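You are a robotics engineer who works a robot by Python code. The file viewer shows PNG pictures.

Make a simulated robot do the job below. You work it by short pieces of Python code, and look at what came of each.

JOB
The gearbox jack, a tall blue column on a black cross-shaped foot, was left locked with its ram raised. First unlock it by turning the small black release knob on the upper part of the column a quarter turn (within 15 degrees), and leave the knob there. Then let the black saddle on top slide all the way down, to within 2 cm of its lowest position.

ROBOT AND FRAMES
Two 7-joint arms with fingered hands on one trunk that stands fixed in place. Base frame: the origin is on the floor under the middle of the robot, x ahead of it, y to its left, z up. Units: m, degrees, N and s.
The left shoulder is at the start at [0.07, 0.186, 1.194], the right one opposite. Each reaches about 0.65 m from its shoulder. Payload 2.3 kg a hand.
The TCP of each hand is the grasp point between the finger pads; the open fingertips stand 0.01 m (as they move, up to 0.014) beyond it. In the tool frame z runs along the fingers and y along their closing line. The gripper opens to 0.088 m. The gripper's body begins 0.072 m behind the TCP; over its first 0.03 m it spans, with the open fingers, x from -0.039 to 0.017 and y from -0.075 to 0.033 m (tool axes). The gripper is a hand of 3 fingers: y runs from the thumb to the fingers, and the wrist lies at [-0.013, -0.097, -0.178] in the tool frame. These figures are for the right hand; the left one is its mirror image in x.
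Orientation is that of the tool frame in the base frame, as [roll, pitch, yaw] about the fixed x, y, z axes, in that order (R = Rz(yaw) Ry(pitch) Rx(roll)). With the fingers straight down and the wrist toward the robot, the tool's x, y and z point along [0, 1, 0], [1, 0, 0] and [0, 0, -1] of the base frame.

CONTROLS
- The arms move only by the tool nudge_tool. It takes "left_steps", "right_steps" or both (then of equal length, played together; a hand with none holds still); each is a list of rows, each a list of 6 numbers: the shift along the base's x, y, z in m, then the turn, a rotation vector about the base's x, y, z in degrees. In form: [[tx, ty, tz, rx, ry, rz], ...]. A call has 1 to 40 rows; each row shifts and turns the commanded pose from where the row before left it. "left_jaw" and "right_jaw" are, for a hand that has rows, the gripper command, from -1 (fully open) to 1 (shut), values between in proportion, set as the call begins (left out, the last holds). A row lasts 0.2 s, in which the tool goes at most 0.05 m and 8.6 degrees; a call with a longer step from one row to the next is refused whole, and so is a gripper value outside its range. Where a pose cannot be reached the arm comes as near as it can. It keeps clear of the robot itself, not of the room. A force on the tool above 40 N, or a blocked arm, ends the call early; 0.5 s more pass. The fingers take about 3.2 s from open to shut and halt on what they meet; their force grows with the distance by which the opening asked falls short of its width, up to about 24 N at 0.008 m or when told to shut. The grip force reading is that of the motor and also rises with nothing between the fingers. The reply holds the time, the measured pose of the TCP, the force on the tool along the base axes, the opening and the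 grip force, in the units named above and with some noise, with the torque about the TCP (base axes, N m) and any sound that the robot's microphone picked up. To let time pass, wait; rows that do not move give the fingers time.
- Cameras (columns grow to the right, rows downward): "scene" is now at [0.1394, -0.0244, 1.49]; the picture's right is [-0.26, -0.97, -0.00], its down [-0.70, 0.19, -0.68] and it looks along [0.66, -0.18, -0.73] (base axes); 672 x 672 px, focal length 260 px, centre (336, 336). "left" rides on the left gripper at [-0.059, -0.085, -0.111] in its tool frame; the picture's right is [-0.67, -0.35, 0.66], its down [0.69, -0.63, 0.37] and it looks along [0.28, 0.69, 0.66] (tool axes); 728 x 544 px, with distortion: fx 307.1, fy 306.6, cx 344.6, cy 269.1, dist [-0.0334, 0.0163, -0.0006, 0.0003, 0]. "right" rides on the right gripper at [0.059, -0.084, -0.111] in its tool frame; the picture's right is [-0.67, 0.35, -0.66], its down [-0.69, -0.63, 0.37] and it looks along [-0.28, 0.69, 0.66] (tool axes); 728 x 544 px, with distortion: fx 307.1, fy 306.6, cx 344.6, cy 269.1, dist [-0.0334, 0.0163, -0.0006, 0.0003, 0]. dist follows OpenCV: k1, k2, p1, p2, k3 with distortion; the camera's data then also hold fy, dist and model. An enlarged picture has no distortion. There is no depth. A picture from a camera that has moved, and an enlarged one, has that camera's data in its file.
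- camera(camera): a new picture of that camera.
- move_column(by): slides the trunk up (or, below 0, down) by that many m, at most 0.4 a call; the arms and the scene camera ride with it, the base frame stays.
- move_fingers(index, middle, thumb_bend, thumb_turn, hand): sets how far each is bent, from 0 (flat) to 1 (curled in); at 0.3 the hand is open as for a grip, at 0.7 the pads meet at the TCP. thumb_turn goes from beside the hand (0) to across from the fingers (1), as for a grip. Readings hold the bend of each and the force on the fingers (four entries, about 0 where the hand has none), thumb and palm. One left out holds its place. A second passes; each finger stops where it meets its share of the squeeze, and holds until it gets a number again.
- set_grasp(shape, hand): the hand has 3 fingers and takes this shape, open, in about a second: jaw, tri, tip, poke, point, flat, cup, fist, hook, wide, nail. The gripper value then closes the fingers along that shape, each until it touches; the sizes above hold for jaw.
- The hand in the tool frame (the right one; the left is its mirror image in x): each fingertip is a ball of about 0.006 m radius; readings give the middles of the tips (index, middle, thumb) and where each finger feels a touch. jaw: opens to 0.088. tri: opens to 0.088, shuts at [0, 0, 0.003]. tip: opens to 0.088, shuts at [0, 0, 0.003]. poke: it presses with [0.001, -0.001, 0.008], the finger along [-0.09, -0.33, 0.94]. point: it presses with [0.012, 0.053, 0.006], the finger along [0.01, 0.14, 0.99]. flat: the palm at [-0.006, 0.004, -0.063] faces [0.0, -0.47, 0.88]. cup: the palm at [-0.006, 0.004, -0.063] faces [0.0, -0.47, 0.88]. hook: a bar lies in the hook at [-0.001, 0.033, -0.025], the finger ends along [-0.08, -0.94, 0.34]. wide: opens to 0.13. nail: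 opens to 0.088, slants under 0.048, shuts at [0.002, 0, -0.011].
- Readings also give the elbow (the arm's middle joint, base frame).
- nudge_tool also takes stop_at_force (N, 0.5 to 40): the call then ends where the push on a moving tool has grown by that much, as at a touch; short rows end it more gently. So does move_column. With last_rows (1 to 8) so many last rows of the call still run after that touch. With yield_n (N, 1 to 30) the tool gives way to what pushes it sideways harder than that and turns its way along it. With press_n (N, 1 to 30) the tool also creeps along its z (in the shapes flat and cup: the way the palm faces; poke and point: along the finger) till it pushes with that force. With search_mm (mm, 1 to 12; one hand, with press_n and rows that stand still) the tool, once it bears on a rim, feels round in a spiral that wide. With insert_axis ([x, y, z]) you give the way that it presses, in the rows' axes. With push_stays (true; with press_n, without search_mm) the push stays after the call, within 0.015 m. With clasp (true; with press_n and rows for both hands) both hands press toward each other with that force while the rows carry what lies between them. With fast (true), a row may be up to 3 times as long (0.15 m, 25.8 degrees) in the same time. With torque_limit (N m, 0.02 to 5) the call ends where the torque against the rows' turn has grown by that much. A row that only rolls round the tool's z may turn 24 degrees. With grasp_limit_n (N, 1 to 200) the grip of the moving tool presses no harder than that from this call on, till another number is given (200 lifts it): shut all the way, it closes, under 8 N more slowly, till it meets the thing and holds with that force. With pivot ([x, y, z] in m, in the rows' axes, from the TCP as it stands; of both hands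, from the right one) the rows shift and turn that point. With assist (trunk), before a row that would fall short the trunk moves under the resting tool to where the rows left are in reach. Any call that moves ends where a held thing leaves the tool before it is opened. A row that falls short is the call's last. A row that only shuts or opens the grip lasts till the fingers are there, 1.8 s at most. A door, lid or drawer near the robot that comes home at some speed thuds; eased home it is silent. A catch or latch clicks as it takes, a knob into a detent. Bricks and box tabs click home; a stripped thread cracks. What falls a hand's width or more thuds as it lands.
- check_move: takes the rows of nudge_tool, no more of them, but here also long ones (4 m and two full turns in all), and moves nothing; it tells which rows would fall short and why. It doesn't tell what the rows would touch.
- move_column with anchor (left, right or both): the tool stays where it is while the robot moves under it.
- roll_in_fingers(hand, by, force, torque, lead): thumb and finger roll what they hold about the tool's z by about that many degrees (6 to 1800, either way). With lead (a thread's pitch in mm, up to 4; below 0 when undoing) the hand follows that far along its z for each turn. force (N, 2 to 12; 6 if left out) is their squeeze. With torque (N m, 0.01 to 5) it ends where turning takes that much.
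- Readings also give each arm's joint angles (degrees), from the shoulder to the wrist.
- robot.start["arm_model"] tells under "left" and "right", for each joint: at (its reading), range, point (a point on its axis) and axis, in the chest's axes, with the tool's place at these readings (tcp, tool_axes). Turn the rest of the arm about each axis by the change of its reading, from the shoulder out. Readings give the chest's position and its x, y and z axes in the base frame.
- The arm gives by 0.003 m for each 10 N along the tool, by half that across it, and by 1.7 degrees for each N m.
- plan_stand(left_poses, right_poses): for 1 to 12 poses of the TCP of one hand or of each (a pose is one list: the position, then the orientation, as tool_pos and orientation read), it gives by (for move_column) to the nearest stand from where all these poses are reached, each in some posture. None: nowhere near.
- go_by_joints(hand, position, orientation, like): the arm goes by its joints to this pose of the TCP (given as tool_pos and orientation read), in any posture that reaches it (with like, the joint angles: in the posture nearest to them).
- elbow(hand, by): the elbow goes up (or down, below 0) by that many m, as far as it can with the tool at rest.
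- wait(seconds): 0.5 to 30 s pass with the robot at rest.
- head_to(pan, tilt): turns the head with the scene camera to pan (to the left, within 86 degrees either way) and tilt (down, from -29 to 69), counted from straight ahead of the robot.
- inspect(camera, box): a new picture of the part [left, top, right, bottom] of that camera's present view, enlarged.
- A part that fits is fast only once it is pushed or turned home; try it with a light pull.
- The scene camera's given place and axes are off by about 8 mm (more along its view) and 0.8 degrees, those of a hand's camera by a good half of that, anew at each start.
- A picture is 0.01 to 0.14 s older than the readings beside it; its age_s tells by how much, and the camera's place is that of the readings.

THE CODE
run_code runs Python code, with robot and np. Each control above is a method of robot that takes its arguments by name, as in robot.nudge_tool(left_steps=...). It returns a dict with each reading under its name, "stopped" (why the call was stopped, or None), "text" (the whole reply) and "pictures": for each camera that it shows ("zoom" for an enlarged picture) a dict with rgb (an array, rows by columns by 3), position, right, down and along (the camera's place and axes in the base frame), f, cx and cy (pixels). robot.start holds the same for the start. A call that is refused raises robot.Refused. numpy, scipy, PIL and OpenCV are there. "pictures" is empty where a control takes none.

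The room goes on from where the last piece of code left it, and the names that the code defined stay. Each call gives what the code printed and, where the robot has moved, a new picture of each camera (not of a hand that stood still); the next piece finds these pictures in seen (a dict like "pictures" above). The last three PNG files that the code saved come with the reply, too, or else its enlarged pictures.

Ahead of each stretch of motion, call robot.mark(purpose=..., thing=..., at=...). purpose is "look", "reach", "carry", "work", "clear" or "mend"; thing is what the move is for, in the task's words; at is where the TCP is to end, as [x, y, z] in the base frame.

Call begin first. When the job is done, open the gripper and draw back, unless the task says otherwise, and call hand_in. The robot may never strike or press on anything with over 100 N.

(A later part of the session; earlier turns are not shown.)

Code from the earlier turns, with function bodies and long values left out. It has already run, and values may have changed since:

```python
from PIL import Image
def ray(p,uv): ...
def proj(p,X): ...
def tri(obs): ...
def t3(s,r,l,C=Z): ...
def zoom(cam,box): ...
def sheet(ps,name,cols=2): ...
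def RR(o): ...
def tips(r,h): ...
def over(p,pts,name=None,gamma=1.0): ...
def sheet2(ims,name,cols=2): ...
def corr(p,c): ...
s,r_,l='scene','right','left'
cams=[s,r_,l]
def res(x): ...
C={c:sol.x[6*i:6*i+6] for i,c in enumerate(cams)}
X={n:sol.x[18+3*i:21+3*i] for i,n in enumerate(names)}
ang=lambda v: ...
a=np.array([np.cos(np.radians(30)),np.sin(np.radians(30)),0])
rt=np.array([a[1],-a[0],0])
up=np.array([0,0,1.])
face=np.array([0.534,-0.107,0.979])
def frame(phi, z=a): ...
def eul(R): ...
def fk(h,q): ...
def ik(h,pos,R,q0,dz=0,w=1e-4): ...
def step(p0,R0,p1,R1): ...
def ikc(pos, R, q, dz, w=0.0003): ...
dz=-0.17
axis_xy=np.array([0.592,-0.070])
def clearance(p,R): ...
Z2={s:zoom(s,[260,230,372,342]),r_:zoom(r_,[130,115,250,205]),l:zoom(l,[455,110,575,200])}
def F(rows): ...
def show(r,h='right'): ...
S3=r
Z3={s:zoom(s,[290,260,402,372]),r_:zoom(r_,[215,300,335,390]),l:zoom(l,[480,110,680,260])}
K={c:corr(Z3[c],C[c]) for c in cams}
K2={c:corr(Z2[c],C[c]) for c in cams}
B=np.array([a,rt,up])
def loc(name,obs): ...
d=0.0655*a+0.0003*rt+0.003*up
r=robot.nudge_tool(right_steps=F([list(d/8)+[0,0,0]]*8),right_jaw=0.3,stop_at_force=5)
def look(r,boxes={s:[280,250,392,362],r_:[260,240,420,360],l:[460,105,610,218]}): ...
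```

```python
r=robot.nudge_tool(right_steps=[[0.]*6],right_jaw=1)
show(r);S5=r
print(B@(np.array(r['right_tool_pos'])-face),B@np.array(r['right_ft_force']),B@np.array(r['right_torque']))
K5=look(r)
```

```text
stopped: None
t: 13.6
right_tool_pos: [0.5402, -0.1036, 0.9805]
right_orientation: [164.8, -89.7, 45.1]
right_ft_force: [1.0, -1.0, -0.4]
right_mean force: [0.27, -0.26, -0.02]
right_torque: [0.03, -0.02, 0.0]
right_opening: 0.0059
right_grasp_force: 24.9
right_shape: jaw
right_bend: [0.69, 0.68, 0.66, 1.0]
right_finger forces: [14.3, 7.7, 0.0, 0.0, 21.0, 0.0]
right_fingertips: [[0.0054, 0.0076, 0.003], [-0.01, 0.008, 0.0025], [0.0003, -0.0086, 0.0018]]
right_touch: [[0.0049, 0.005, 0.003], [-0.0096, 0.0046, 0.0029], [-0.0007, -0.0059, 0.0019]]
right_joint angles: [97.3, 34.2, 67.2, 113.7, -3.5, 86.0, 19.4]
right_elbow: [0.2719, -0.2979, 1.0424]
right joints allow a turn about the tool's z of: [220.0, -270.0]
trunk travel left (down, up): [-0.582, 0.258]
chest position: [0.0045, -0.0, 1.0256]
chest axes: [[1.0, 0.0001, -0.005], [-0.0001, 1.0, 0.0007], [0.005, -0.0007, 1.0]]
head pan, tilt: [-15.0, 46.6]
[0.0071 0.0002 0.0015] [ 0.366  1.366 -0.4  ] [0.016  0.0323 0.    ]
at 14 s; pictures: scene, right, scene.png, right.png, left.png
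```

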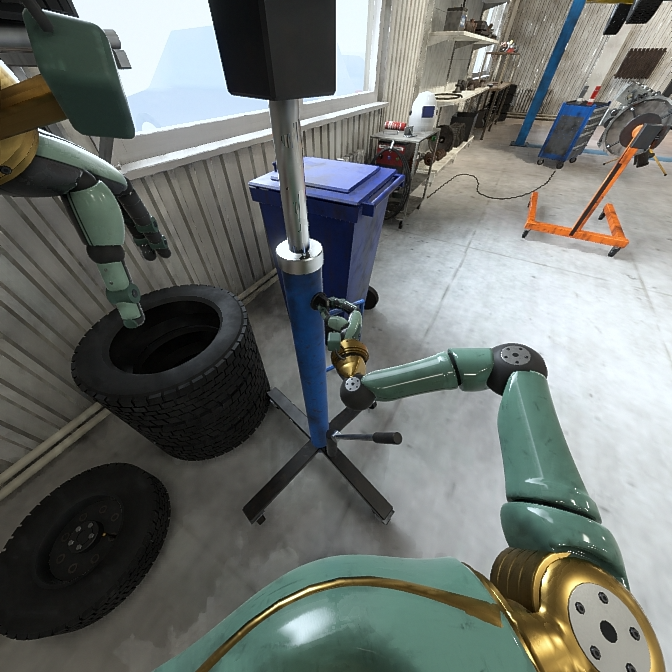

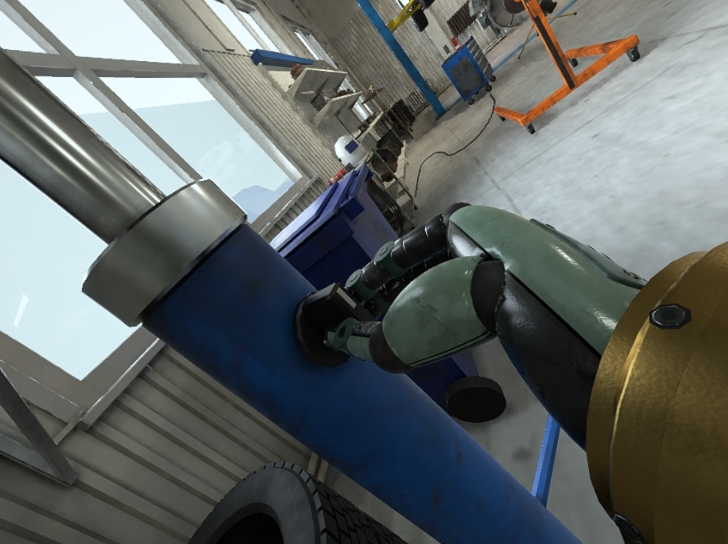

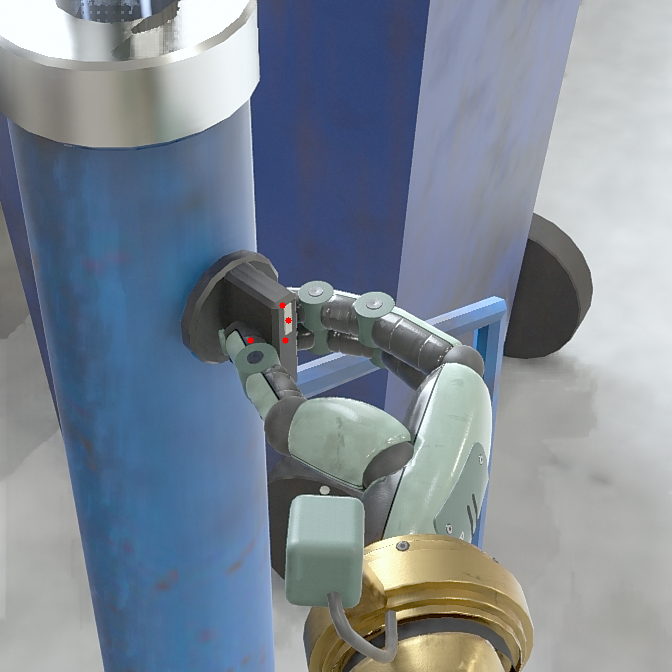

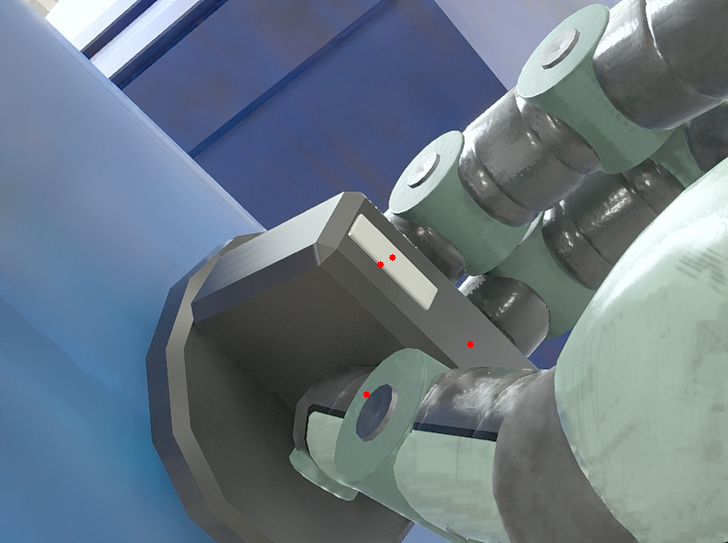

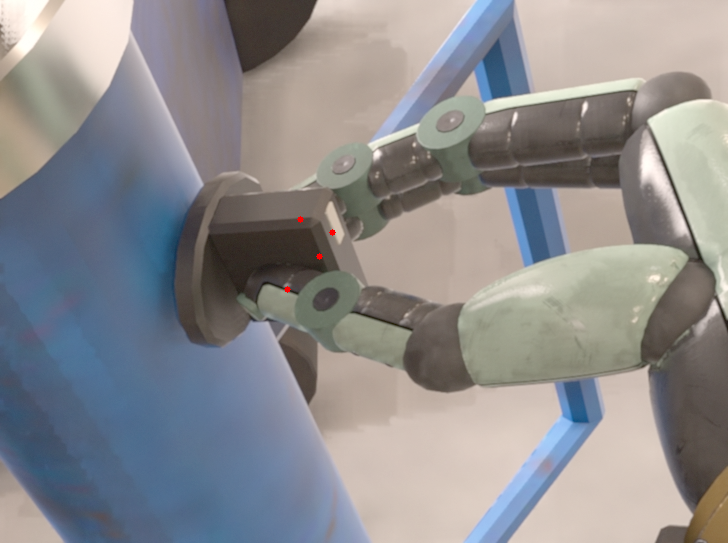

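```python
PIV=np.array(S5['right_tool_pos'])-0.0018*up
pivT=RR(S5['right_orientation']).T@(PIV-np.array(S5['right_tool_pos']))
def phi_of(r):
    y=RR(r['right_orientation'])[:,1];return np.degrees(np.arctan2(y@rt,y@up))
def brief(r): print('phi',phi_of(r),'pos',B@(np.array(r['right_tool_pos'])-face),'F',B@np.array(r['right_ft_force']),'T',B@np.array(r['right_torque']))
def turn(r,deg,n,lim):
    return robot.nudge_tool(right_steps=F([[0,0,0]+list(a*deg/n)]*n),torque_limit=lim,pivot=[float(v) for v in RR(r['right_orientation'])@pivT])
robot.mark(purpose='work',thing='release knob',at=[float(v) for v in S5['right_tool_pos']])
r=turn(r,-18,8,0.25)
show(r);brief(r)
K6=look(r)
```

```text
stopped: None
t: 15.6
right_tool_pos: [0.5402, -0.1036, 0.9797]
right_orientation: [90.3, -72.1, 119.3]
right_ft_force: [0.4, -1.3, 0.0]
right_torque: [0.09, 0.04, -0.01]
right_opening: 0.0052
right_grasp_force: 23.4
right_shape: jaw
right_bend: [0.67, 0.7, 0.66, 1.0]
right_finger forces: [18.4, 5.6, 0.0, 0.0, 21.6, 0.0]
right_fingertips: [[0.0049, 0.0092, 0.003], [-0.0101, 0.0065, 0.0027], [0.003, -0.0094, 0.0019]]
right_touch: [[0.0045, 0.0067, 0.0026], [-0.0082, 0.0021, 0.0021], [0.0019, -0.0053, 0.002]]
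right_joint angles: [97.8, 31.6, 58.5, 110.7, -15.9, 90.0, 13.9]
right_elbow: [0.2743, -0.2854, 1.0414]
right joints allow a turn about the tool's z of: [240.0, -250.0]
trunk travel left (down, up): [-0.582, 0.258]
chest position: [0.0055, -0.0015, 1.0256]
chest axes: [[1.0, -0.0001, -0.006], [0.0001, 1.0, 0.0016], [0.006, -0.0016, 1.0]]
head pan, tilt: [-15.0, 46.6]
phi 72.09987586175191 pos [0.0071 0.0002 0.0007] F [-0.3036  1.3258  0.    ] T [ 0.0979  0.0104 -0.01  ]
at 16 s; pictures: scene, right, scene.png, right.png, left.png
```

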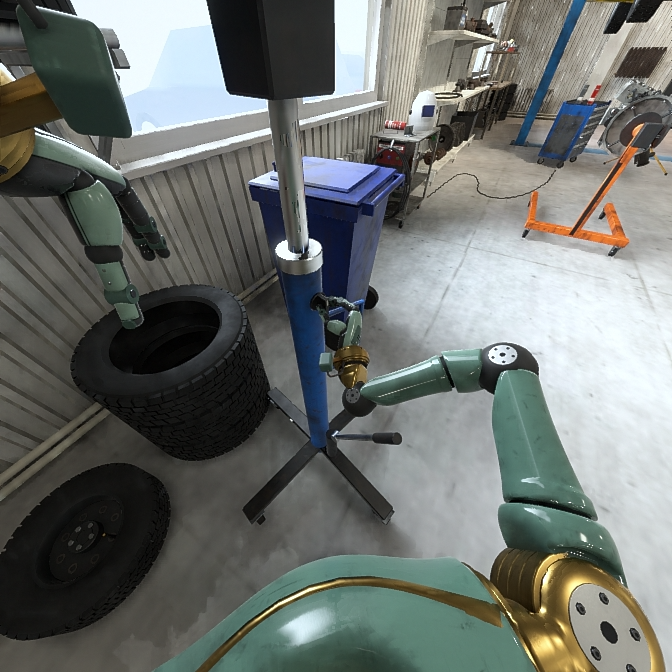

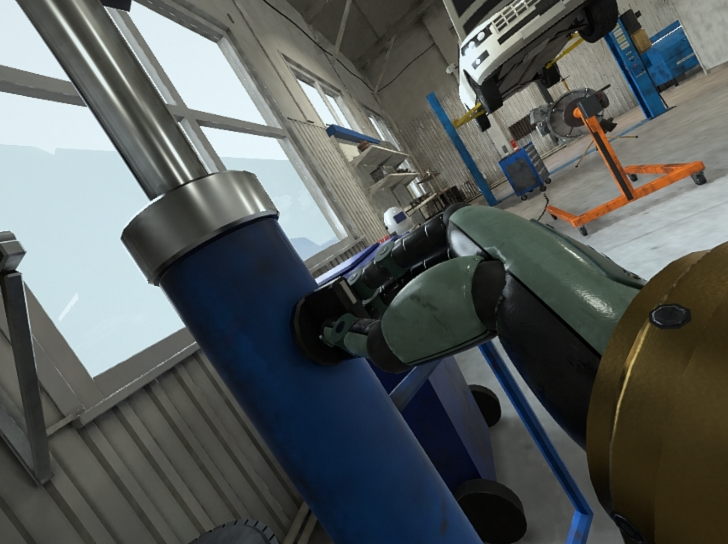

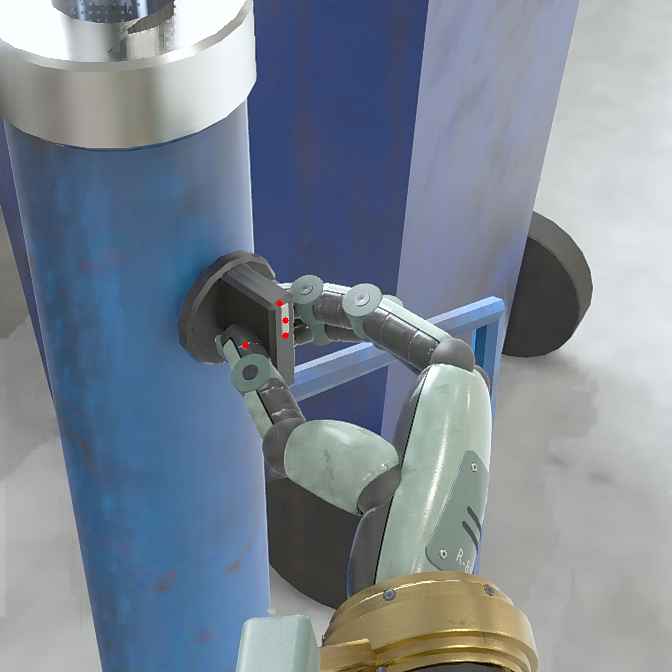

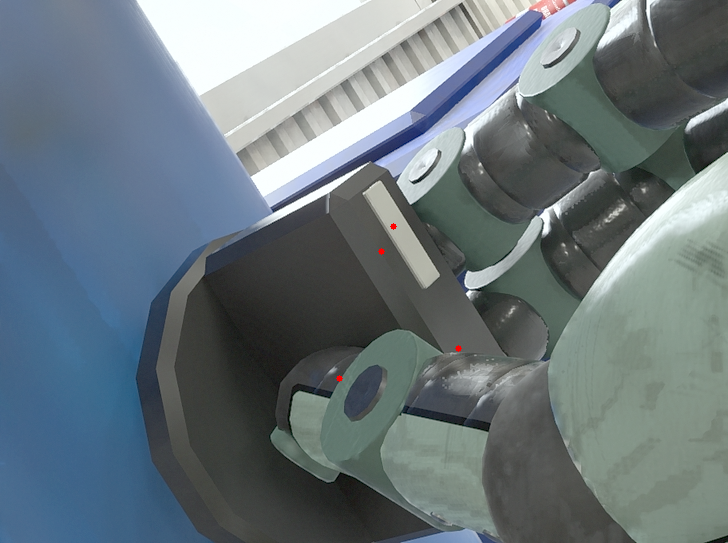

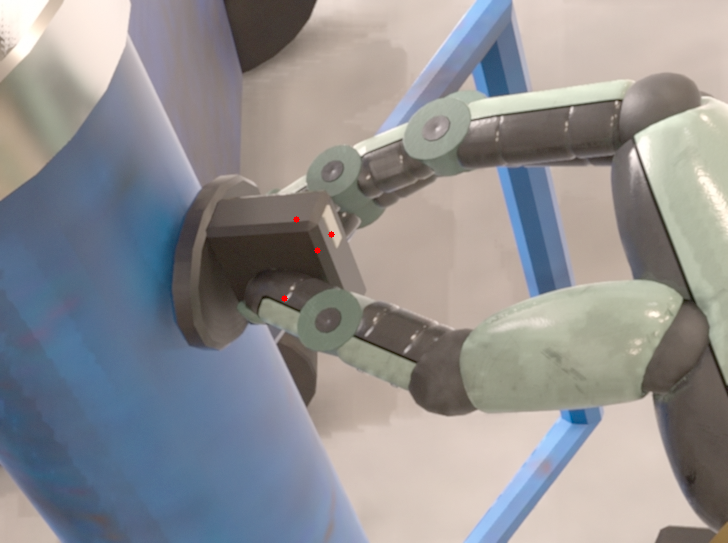

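```python
r=turn(r,48,12,0.4)
show(r);brief(r)
K7=look(r)
```

```text
stopped: None
t: 18.6
right_tool_pos: [0.5412, -0.1054, 0.9812]
right_orientation: [-89.7, -60.1, -60.4]
right_ft_force: [4.6, -2.3, 4.6]
right_torque: [-0.16, -0.13, -0.1]
right_opening: 0.0051
right_grasp_force: 23.8
right_shape: jaw
right_bend: [0.71, 0.65, 0.66, 1.0]
right_finger forces: [10.6, 18.3, 0.0, 0.1, 24.0, 0.0]
right_fingertips: [[0.0043, 0.0043, 0.0014], [-0.0119, 0.0106, 0.0032], [-0.0063, -0.0101, 0.0028]]
right_touch: [[0.0035, 0.0006, 0.0018], [-0.0138, 0.0079, 0.0074], [-0.0052, -0.0067, 0.0024]]
right_joint angles: [97.3, 38.5, 81.0, 114.8, 19.4, 77.6, 27.5]
right_elbow: [0.265, -0.3121, 1.0436]
right joints allow a turn about the tool's z of: [190.0, -300.0]
trunk travel left (down, up): [-0.582, 0.258]
chest position: [0.0056, -0.0027, 1.0214]
chest axes: [[1.0, -0.0002, -0.0052], [0.0002, 1.0, 0.0023], [0.0052, -0.0023, 1.0]]
head pan, tilt: [-15.0, 46.6]
phi 119.89955934973955 pos [0.007  0.0022 0.0022] F [2.8337 4.2919 4.6   ] T [-0.2036  0.0326 -0.1   ]
at 19 s; pictures: scene, right, scene.png, right.png, left.png
```

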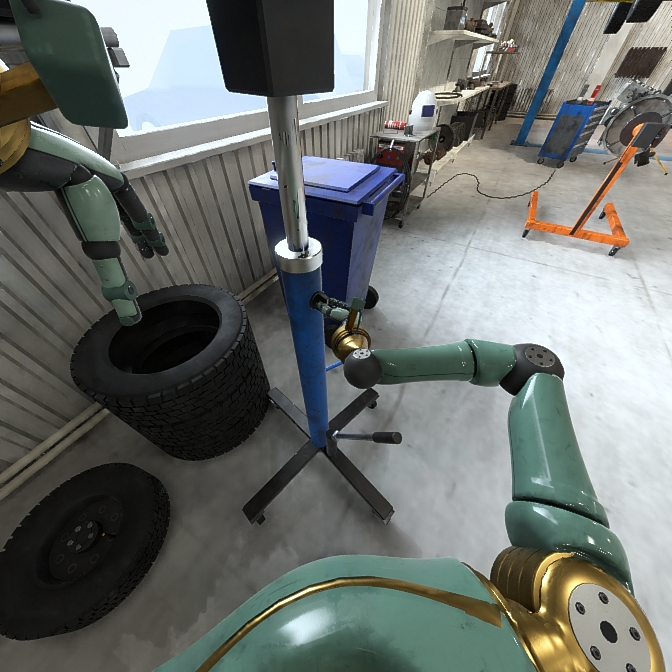

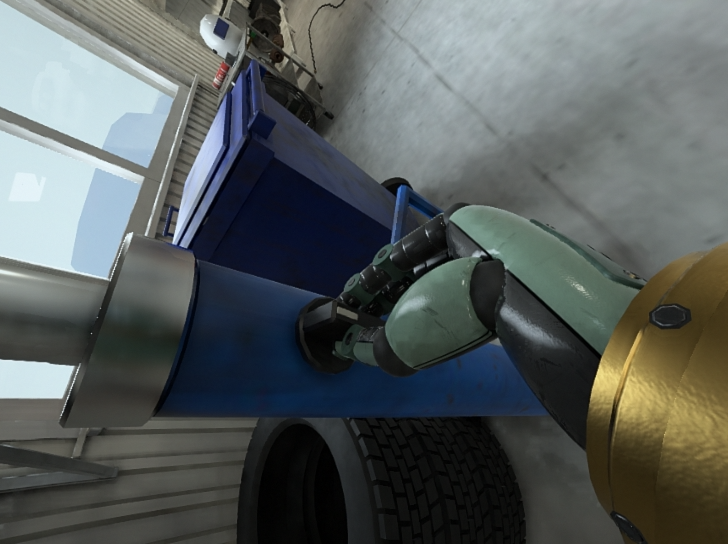

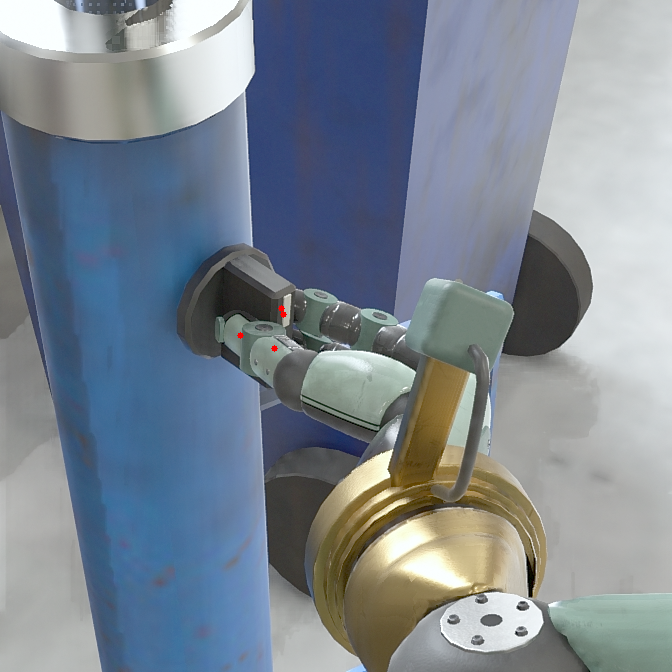

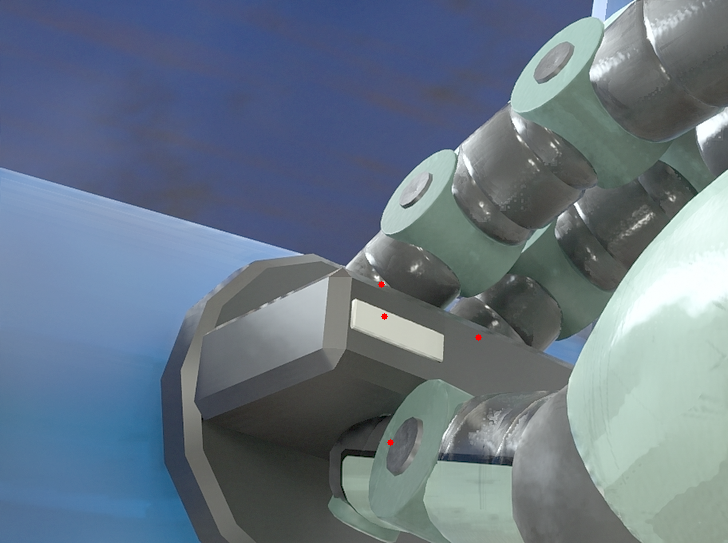

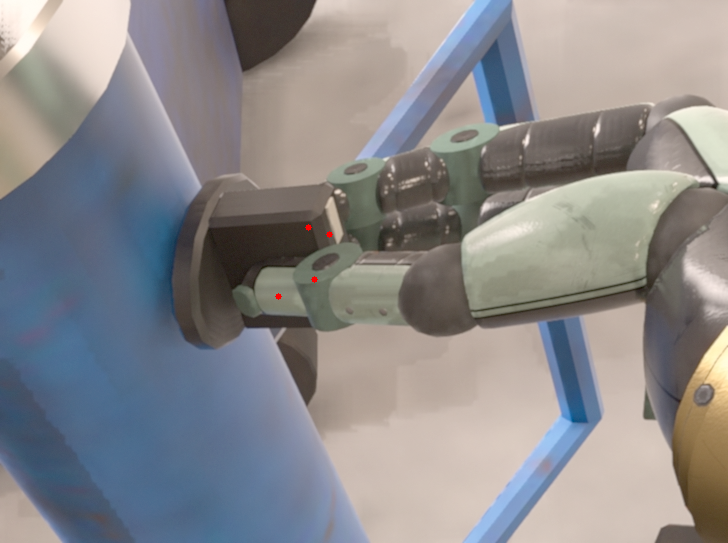

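```python
def onface(p,uv,off=-0.0008):
    o,d=ray(p,uv);t=((face+off*a-o)@a)/(d@a);return B@(o+t*d-face)
def kang(p,outer,inner):
    A_,B_=onface(p,outer),onface(p,inner);v=A_-B_
    return np.degrees(np.arctan2(v[1],v[2])),A_,B_
print(kang(K[r_],(300,115),(388,188)))
print(kang(K5[r_],(354,225),(433,301)))
print(kang(K6[r_],(372,187),(433,283)))
print(kang(K7[r_],(353,314),(444,348)))
print(kang(K7[r_],(353,299),(444,335)),kang(K7[r_],(353,329),(444,361)))
```

```text
(np.float64(-0.837938105951299), array([-0.0008,  0.0003,  0.0174]), array([-0.0008,  0.0005,  0.0051]))
(np.float64(-0.829749903586645), array([-0.0008, -0.0005,  0.0172]), array([-0.0008, -0.0003,  0.0045]))
(np.float64(-0.31743937464852323), array([-0.0008,  0.0006,  0.0164]), array([-0.0008,  0.0007,  0.0038]))
(np.float64(5.6032154279355995), array([-0.0008, -0.0007,  0.0156]), array([-0.0008, -0.0019,  0.003 ]))
(np.float64(6.276950910982779), array([-0.0008,  0.001 ,  0.0156]), array([-0.0008, -0.0004,  0.0029])) (np.float64(4.935511557290323), array([-0.0008, -0.0023,  0.0157]), array([-0.0008, -0.0034,  0.0031]))
at 19 s; pictures: none, as the robot has not moved
```

```python
r=turn(r,20,6,0.25)
show(r);brief(r)
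K8=look(r)
```

```text
stopped: None
t: 20.1
right_tool_pos: [0.5401, -0.1038, 0.9793]
right_orientation: [-90.5, -40.5, -59.7]
right_ft_force: [2.9, -1.8, -0.1]
right_torque: [-0.21, -0.11, -0.04]
right_opening: 0.005
right_grasp_force: 24.3
right_shape: jaw
right_bend: [0.71, 0.65, 0.66, 1.0]
right_finger forces: [11.6, 15.8, 0.0, 0.1, 24.5, 0.1]
right_fingertips: [[0.0061, 0.0047, 0.0024], [-0.0121, 0.0114, 0.0024], [-0.0027, -0.0115, 0.002]]
right_touch: [[0.0046, 0.0017, 0.0024], [-0.0135, 0.0091, 0.006], [-0.0014, -0.0082, 0.0022]]
right_joint angles: [97.3, 41.7, 87.9, 113.1, 35.2, 70.4, 31.7]
right_elbow: [0.2585, -0.324, 1.043]
right joints allow a turn about the tool's z of: [170.0, -320.0]
trunk travel left (down, up): [-0.582, 0.258]
chest position: [0.0073, -0.002, 1.0223]
chest axes: [[1.0, 0.0001, -0.0064], [-0.0001, 1.0, 0.0017], [0.0064, -0.0017, 1.0]]
head pan, tilt: [-15.0, 46.6]
phi 139.49839712211536 pos [0.0069 0.0003 0.0003] F [ 1.6115  3.0088 -0.1   ] T [-0.2369 -0.0097 -0.04  ]
at 20 s; pictures: scene, right, scene.png, right.png, left.png
```

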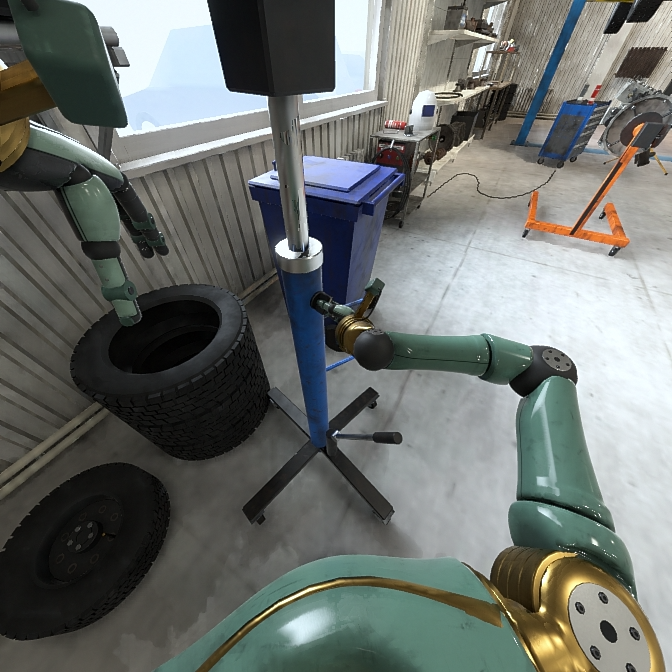

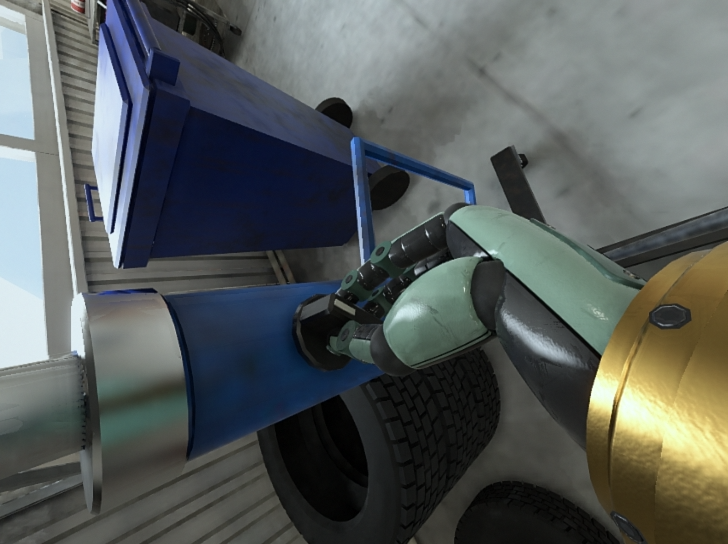

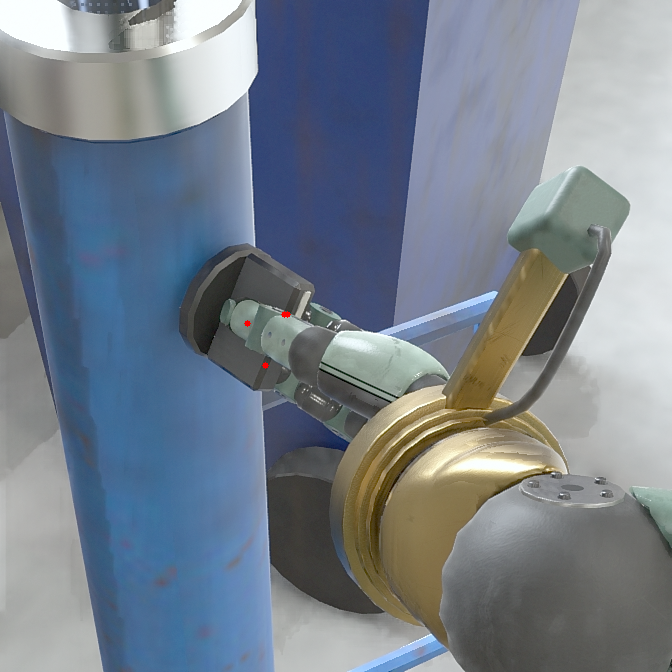

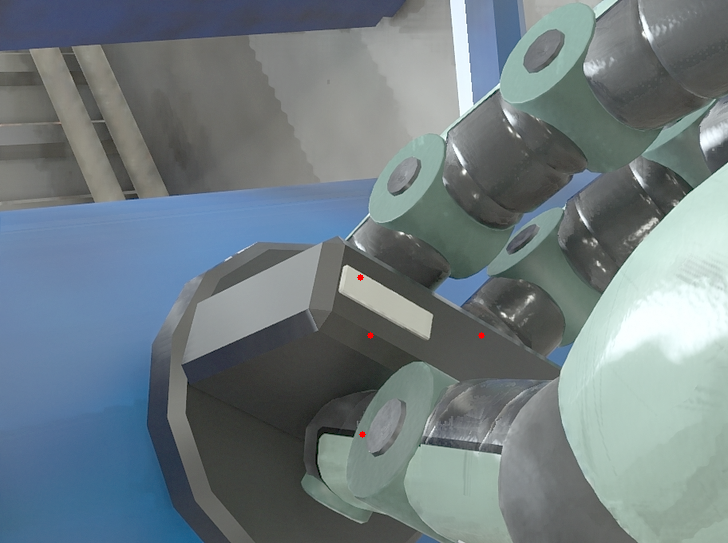

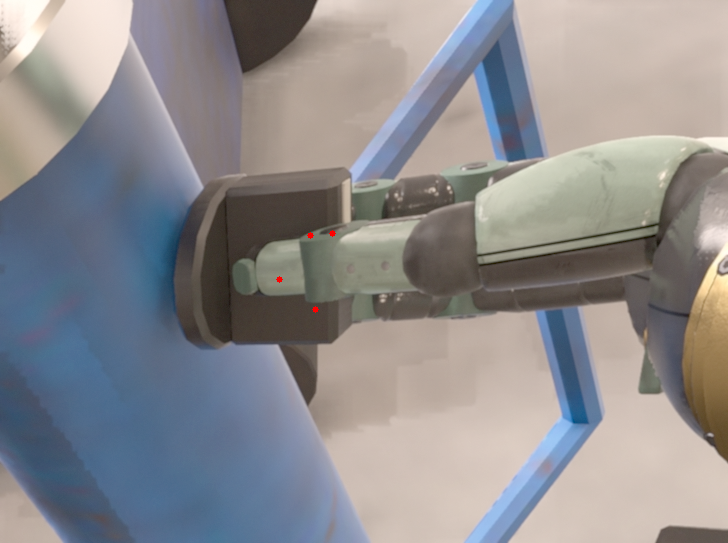

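```python
k=kang(K8[r_],(342,277),(432,327));print(k)
pc=np.array(r['right_tool_pos']);q=np.array(r['right_joint angles'])
for ph in (160,180,195,205):
    q,e,pts=ikc(pc,frame(ph),q,dz)
    ax3=np.array([*axis_xy,0])
    print(ph,q.round(),e,'wrist',B@(pts[6]-ax3),'cam',B@(pc+frame(ph)@[.059,-.084,-.111]-ax3),'elbow',B@(pts[3]-ax3))
print(robot.check_move(right_steps=F([[0,0,0]+list(a*8)]*8))['text'])
```

```text
(np.float64(32.731105245859226), array([-0.0008,  0.0064,  0.0129]), array([-0.0008, -0.0006,  0.0021]))
160 [ 97.  45.  91. 107.  52.  59.  35.] 3.0215505166340255e-05 wrist [-0.1958 -0.0304  1.0349] cam [-0.1728  0.03    1.0784] elbow [-0.4286  0.0538  1.048 ]
180 [ 97.  47.  93. 102.  71.  50.  33.] 4.6070752695720176e-05 wrist [-0.1958 -0.0094  1.0431] cam [-0.1728  0.0623  1.0633] elbow [-0.4392  0.0576  1.0472]
195 [96. 49. 94. 97. 87. 44. 29.] 5.171345964842838e-05 wrist [-0.1958  0.0075  1.0442] cam [-0.1728  0.0821  1.0452] elbow [-0.445   0.0598  1.0433]
205 [94. 50. 96. 93. 98. 42. 25.] 4.689297583484915e-05 wrist [-0.1958  0.0188  1.0425] cam [-0.1728  0.0923  1.0305] elbow [-0.4476  0.0609  1.0391]
every row is in reach
right fingertips at the last pose, as now bent (base frame): [[0.543, -0.105, 0.973], [0.535, -0.089, 0.976], [0.543, -0.104, 0.99]]
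at 20 s; pictures: scene
```

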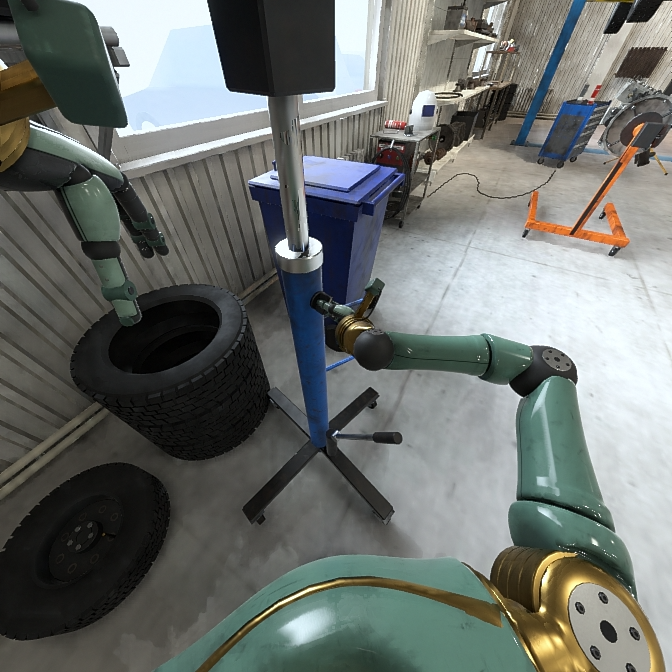

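```python
r=turn(r,54,12,0.25)
show(r);brief(r)
K9=look(r)
```

```text
stopped: None
t: 23.3
right_tool_pos: [0.5397, -0.1031, 0.9789]
right_orientation: [-90.2, 13.9, -59.6]
right_ft_force: [-0.3, 2.8, -1.4]
right_torque: [-0.19, -0.07, 0.04]
right_opening: 0.0061
right_grasp_force: 23.9
right_shape: jaw
right_bend: [0.71, 0.65, 0.65, 1.0]
right_finger forces: [13.8, 14.8, 0.0, 0.1, 27.6, 0.1]
right_fingertips: [[0.0055, 0.0047, 0.0018], [-0.0064, 0.0111, 0.0024], [-0.0023, -0.0096, 0.0022]]
right_touch: [[0.0045, 0.0022, 0.0022], [-0.0074, 0.0094, 0.0046], [-0.0014, -0.0067, 0.0014]]
right_joint angles: [90.2, 49.0, 103.2, 98.5, 82.3, 49.7, 28.8]
right_elbow: [0.2356, -0.341, 1.029]
right joints allow a turn about the tool's z of: [120.0, -360.0]
trunk travel left (down, up): [-0.582, 0.258]
chest position: [0.0038, 0.0003, 1.0225]
chest axes: [[1.0, 0.0001, -0.0044], [-0.0001, 1.0, -0.0004], [0.0044, 0.0004, 1.0]]
head pan, tilt: [-15.0, 46.6]
phi -166.10168098057196 pos [ 0.0069 -0.0005 -0.0001] F [ 1.1402 -2.5749 -1.4   ] T [-0.1995 -0.0344  0.04  ]
at 25 s; pictures: scene, right, scene.png, right.png, left.png
```

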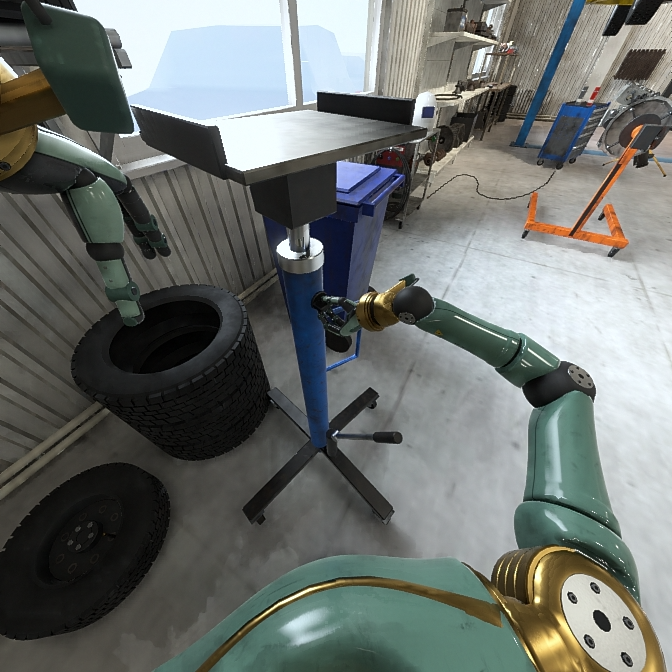

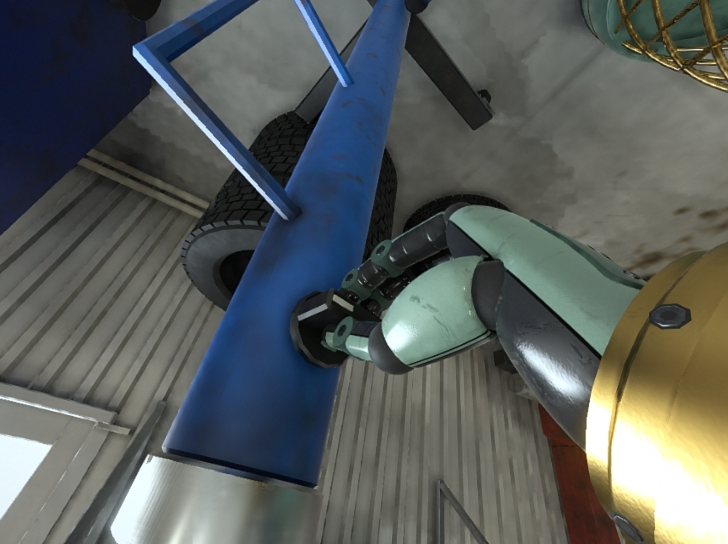

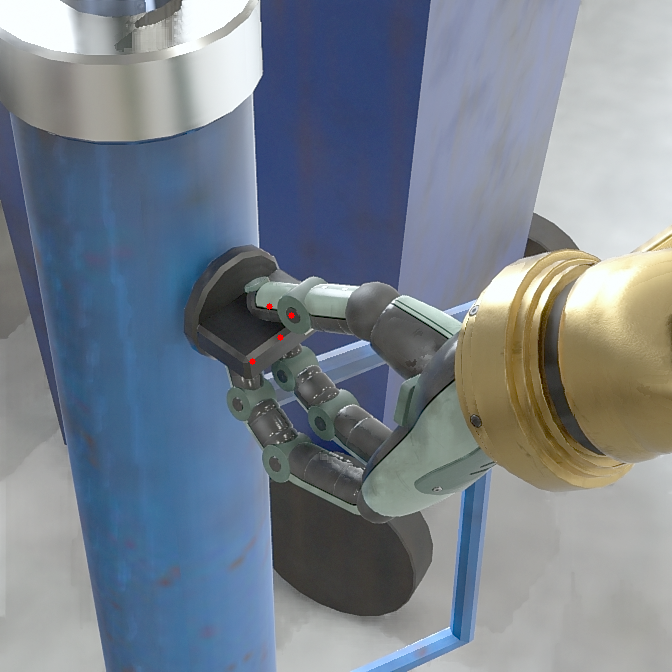

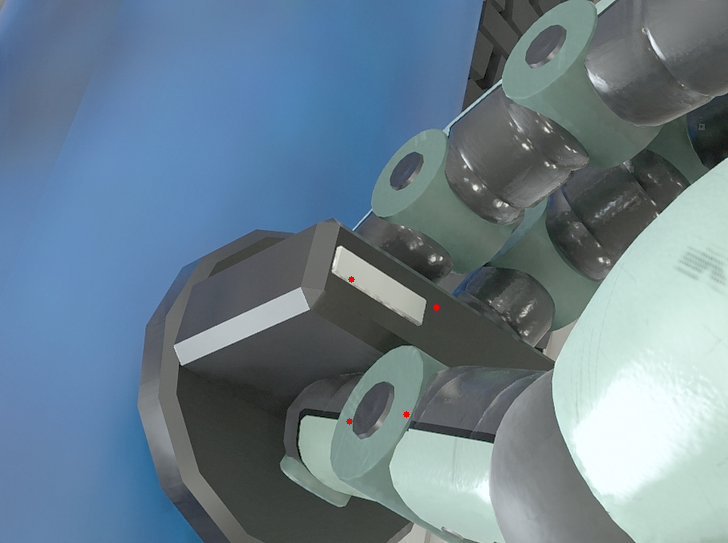

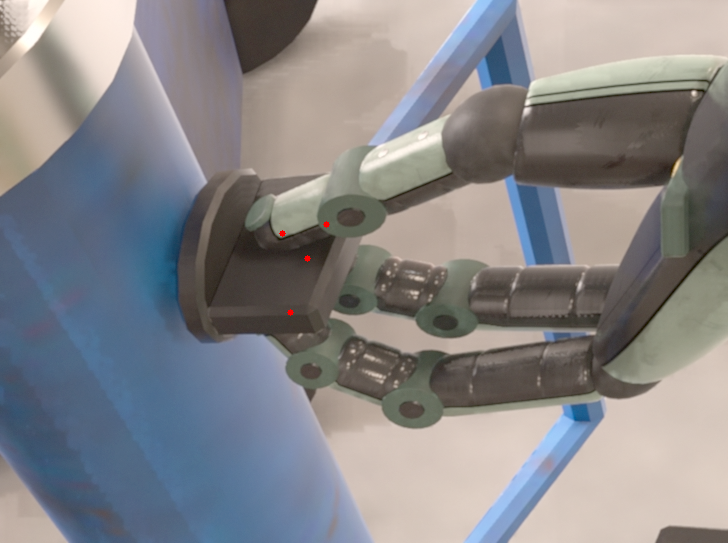

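```python
print(kang(K9[r_],(335,258),(423,312)))
print(kang(K9[r_],(340,224),(545,355)))
S9=r
W={s:zoom(s,[220,130,388,298]),l:zoom(l,[330,0,560,172])}
for c in W: over(corr(W[c],C[c]),[X['blkN']-[0,0,h] for h in (0.14,0.15,0.16,0.17,0.18)],c+'.png',gamma=.6)
```

```text
(np.float64(89.2657917468358), array([-0.0008,  0.0126, -0.0004]), array([-0.0008,  0.    , -0.0006]))
(np.float64(89.67442125869796), array([-0.0008,  0.013 , -0.0044]), array([-0.0008, -0.0186, -0.0046]))
at 25 s; pictures: scene.png, left.png
```

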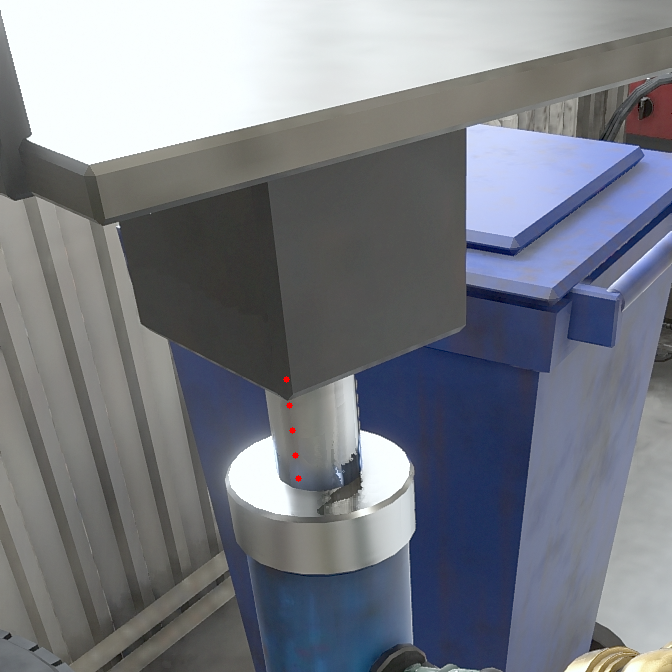

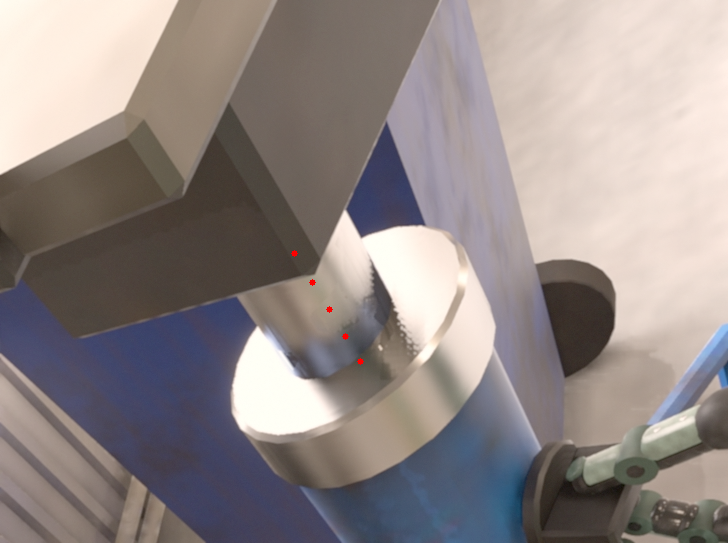

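```python
pc=np.array(r['right_tool_pos'])
back=F([list(-a*d_)+[0,0,0] for d_ in (0.01,0.02,0.025,0.025,0.015)])
c=robot.check_move(right_steps=back);print(c['text'])
if c['text'].startswith('every'):
    robot.mark(purpose='clear',thing='release knob',at=[float(v) for v in pc-0.095*a])
    r=robot.nudge_tool(right_steps=[[0.]*6],right_jaw=0.0)
    print(r['right_opening'],r['right_finger forces'],r['stopped'],[x for x in r['text'].split('\n') if 'sound' in x])
    if r['right_opening']>0.03:
        r=robot.nudge_tool(right_steps=back,right_jaw=-1)
    show(r);brief(r)
    W2={s:zoom(s,[230,160,398,328]),l:zoom(l,[330,20,560,192])}
    for c in W2: over(corr(W2[c],C[c]),[X['blkN']-[0,0,h] for h in (0.15,0.17,0.19,0.21)],c+'.png',gamma=.6)
```

```text
every row is in reach
right fingertips at the last pose, as now bent (base frame): [[0.462, -0.154, 0.971], [0.455, -0.141, 0.97], [0.461, -0.153, 0.988]]
0.0434 [0.0, 0.0, 0.0, 0.0, 0.0, 0.0] None []
stopped: None
t: 28.7
right_tool_pos: [0.4586, -0.1498, 0.9777]
right_orientation: [-90.2, 14.0, -59.6]
right_ft_force: [0.8, -0.3, -0.5]
right_torque: [0.01, -0.02, -0.01]
right_opening: 0.083
right_grasp_force: 0.0
right_shape: jaw
right_bend: [0.3, 0.3, 0.34, 0.98]
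right_finger forces: [0.0, 0.1, 0.0, 0.1, 0.0, 0.1]
right_fingertips: [[0.0047, 0.0504, 0.0015], [-0.0096, 0.0501, 0.0028], [-0.0004, -0.0502, 0.0007]]
right_joint angles: [90.3, 72.0, 104.4, 123.1, 86.1, 49.2, 32.0]
right_elbow: [0.1637, -0.3946, 1.0277]
right joints allow a turn about the tool's z of: [90.0, -360.0]
trunk travel left (down, up): [-0.581, 0.259]
chest position: [0.0044, -0.0021, 1.0227]
chest axes: [[1.0, 0.0, -0.0037], [0.0, 1.0, 0.0016], [0.0037, -0.0016, 1.0]]
head pan, tilt: [-15.0, 46.6]
phi -166.00168254687682 pos [-0.0867 -0.0006 -0.0013] F [ 0.5428  0.6598 -0.5   ] T [-0.0013  0.0223 -0.01  ]
at 29 s; pictures: scene, right, scene.png, left.png
```

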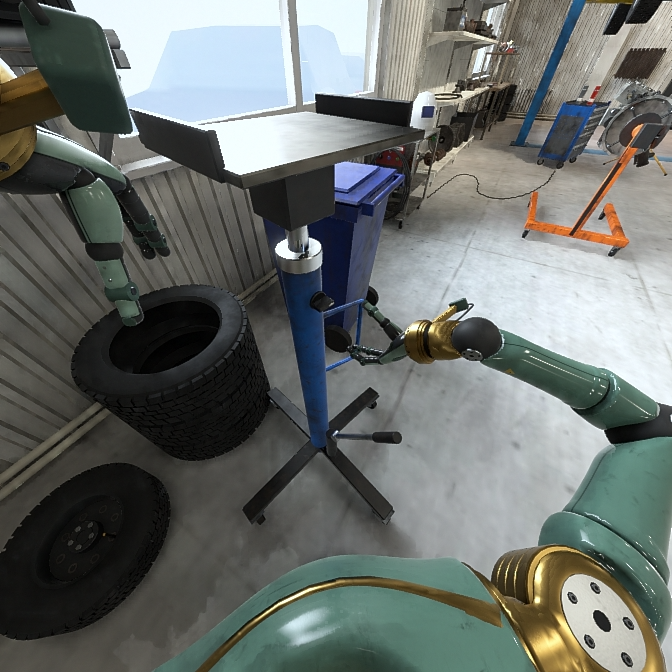

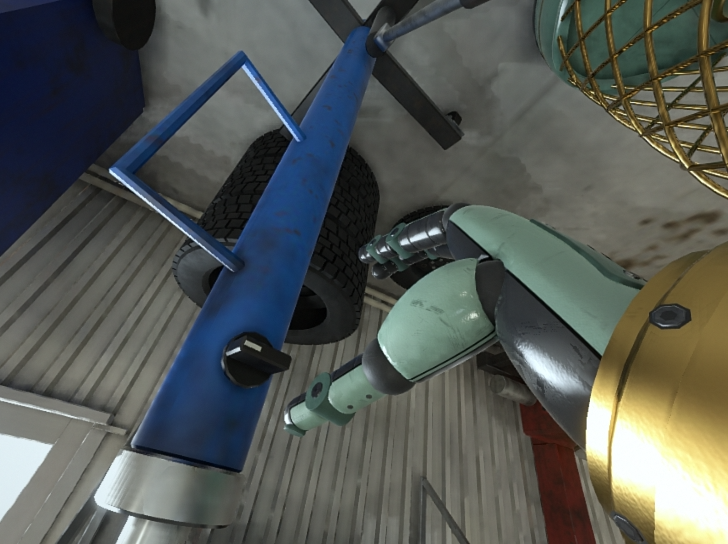

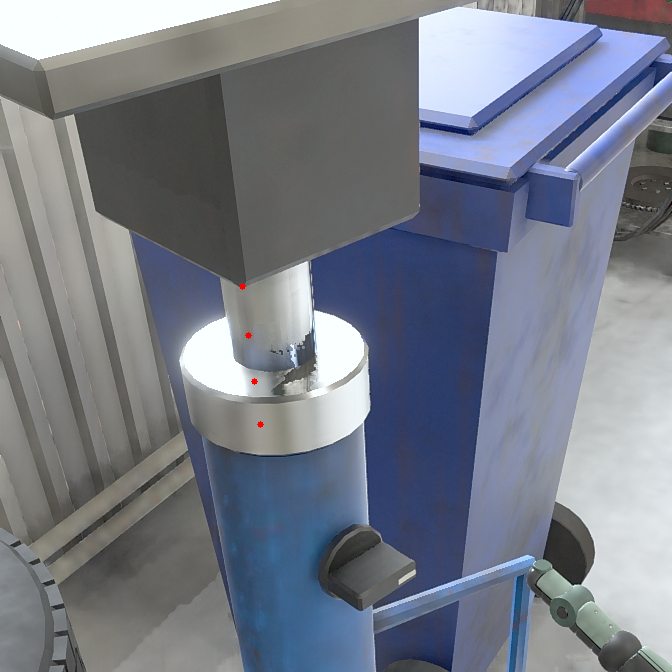

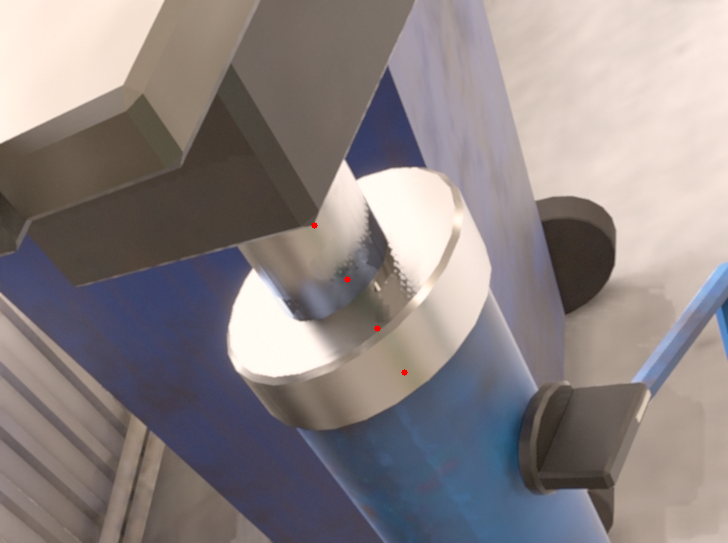

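```python
S10=r
print(S9['pictures'].keys(),S9['t'],S10['t'])
A1=zoom(s,[250,180,362,292])
r=robot.wait(seconds=3)
print(r['text'])
A2=zoom(s,[250,180,362,292])
sheet2([over(A1,[],gamma=.6),over(A2,[],gamma=.6)],'a.png')
Kf=corr(zoom(r_,[195,315,315,405]),C[r_]);over(Kf,[],'b.png',gamma=.55)
if s in S9['pictures']:
    p=corr(S9['pictures'][s],C[s]);print(p['age_s'])
    im=over(p,[X['blkN']-[0,0,h] for h in (0,.05,.1,.15)]);Image.fromarray(im[0:340,130:470]).resize((1020,1020)).save('c.png')
```

```text
dict_keys([]) 23.3 28.7
t: 31.7
left_tool_pos: [0.3678, 0.0886, 1.1916]
left_orientation: [-180.0, 0.0, 90.2]
left_ft_force: [0.3, 0.4, -0.2]
left_mean force: [-0.19, 0.05, -0.04]
left_torque: [0.0, 0.02, -0.03]
left_opening: 0.0875
left_grasp_force: 0.1
left_shape: jaw
left_bend: [0.3, 0.3, 0.3, 0.97]
left_finger forces: [0.0, 0.1, 0.0, 0.1, 0.1, 0.1]
left_fingertips: [[-0.0057, 0.0491, 0.002], [0.0092, 0.0495, 0.0029], [0.0007, -0.05, 0.001]]
left_joint angles: [153.1, 16.0, 84.6, 58.1, 110.4, 104.6, -136.5]
left_elbow: [0.1731, 0.2279, 1.2219]
right_tool_pos: [0.4589, -0.1494, 0.9775]
right_orientation: [-90.2, 14.1, -59.7]
right_ft_force: [-0.4, -0.2, -0.9]
right_mean force: [0.05, -0.16, -0.03]
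right_torque: [-0.01, -0.05, 0.0]
right_opening: 0.083
right_grasp_force: 0.0
right_shape: jaw
right_bend: [0.3, 0.3, 0.34, 0.98]
right_finger forces: [0.0, 0.0, 0.1, 0.0, 0.0, 0.0]
right_fingertips: [[0.0047, 0.0504, 0.0015], [-0.0096, 0.0501, 0.0028], [-0.0004, -0.0502, 0.0007]]
right_joint angles: [90.3, 71.9, 104.4, 123.0, 86.0, 49.2, 32.0]
right_elbow: [0.1637, -0.3946, 1.0277]
trunk travel left (down, up): [-0.581, 0.259]
chest position: [0.0045, -0.0021, 1.0227]
chest axes: [[1.0, 0.0, -0.0039], [0.0, 1.0, 0.0015], [0.0039, -0.0015, 1.0]]
head pan, tilt: [-15.0, 46.6]
at 32 s; pictures: scene, a.png, b.png
```

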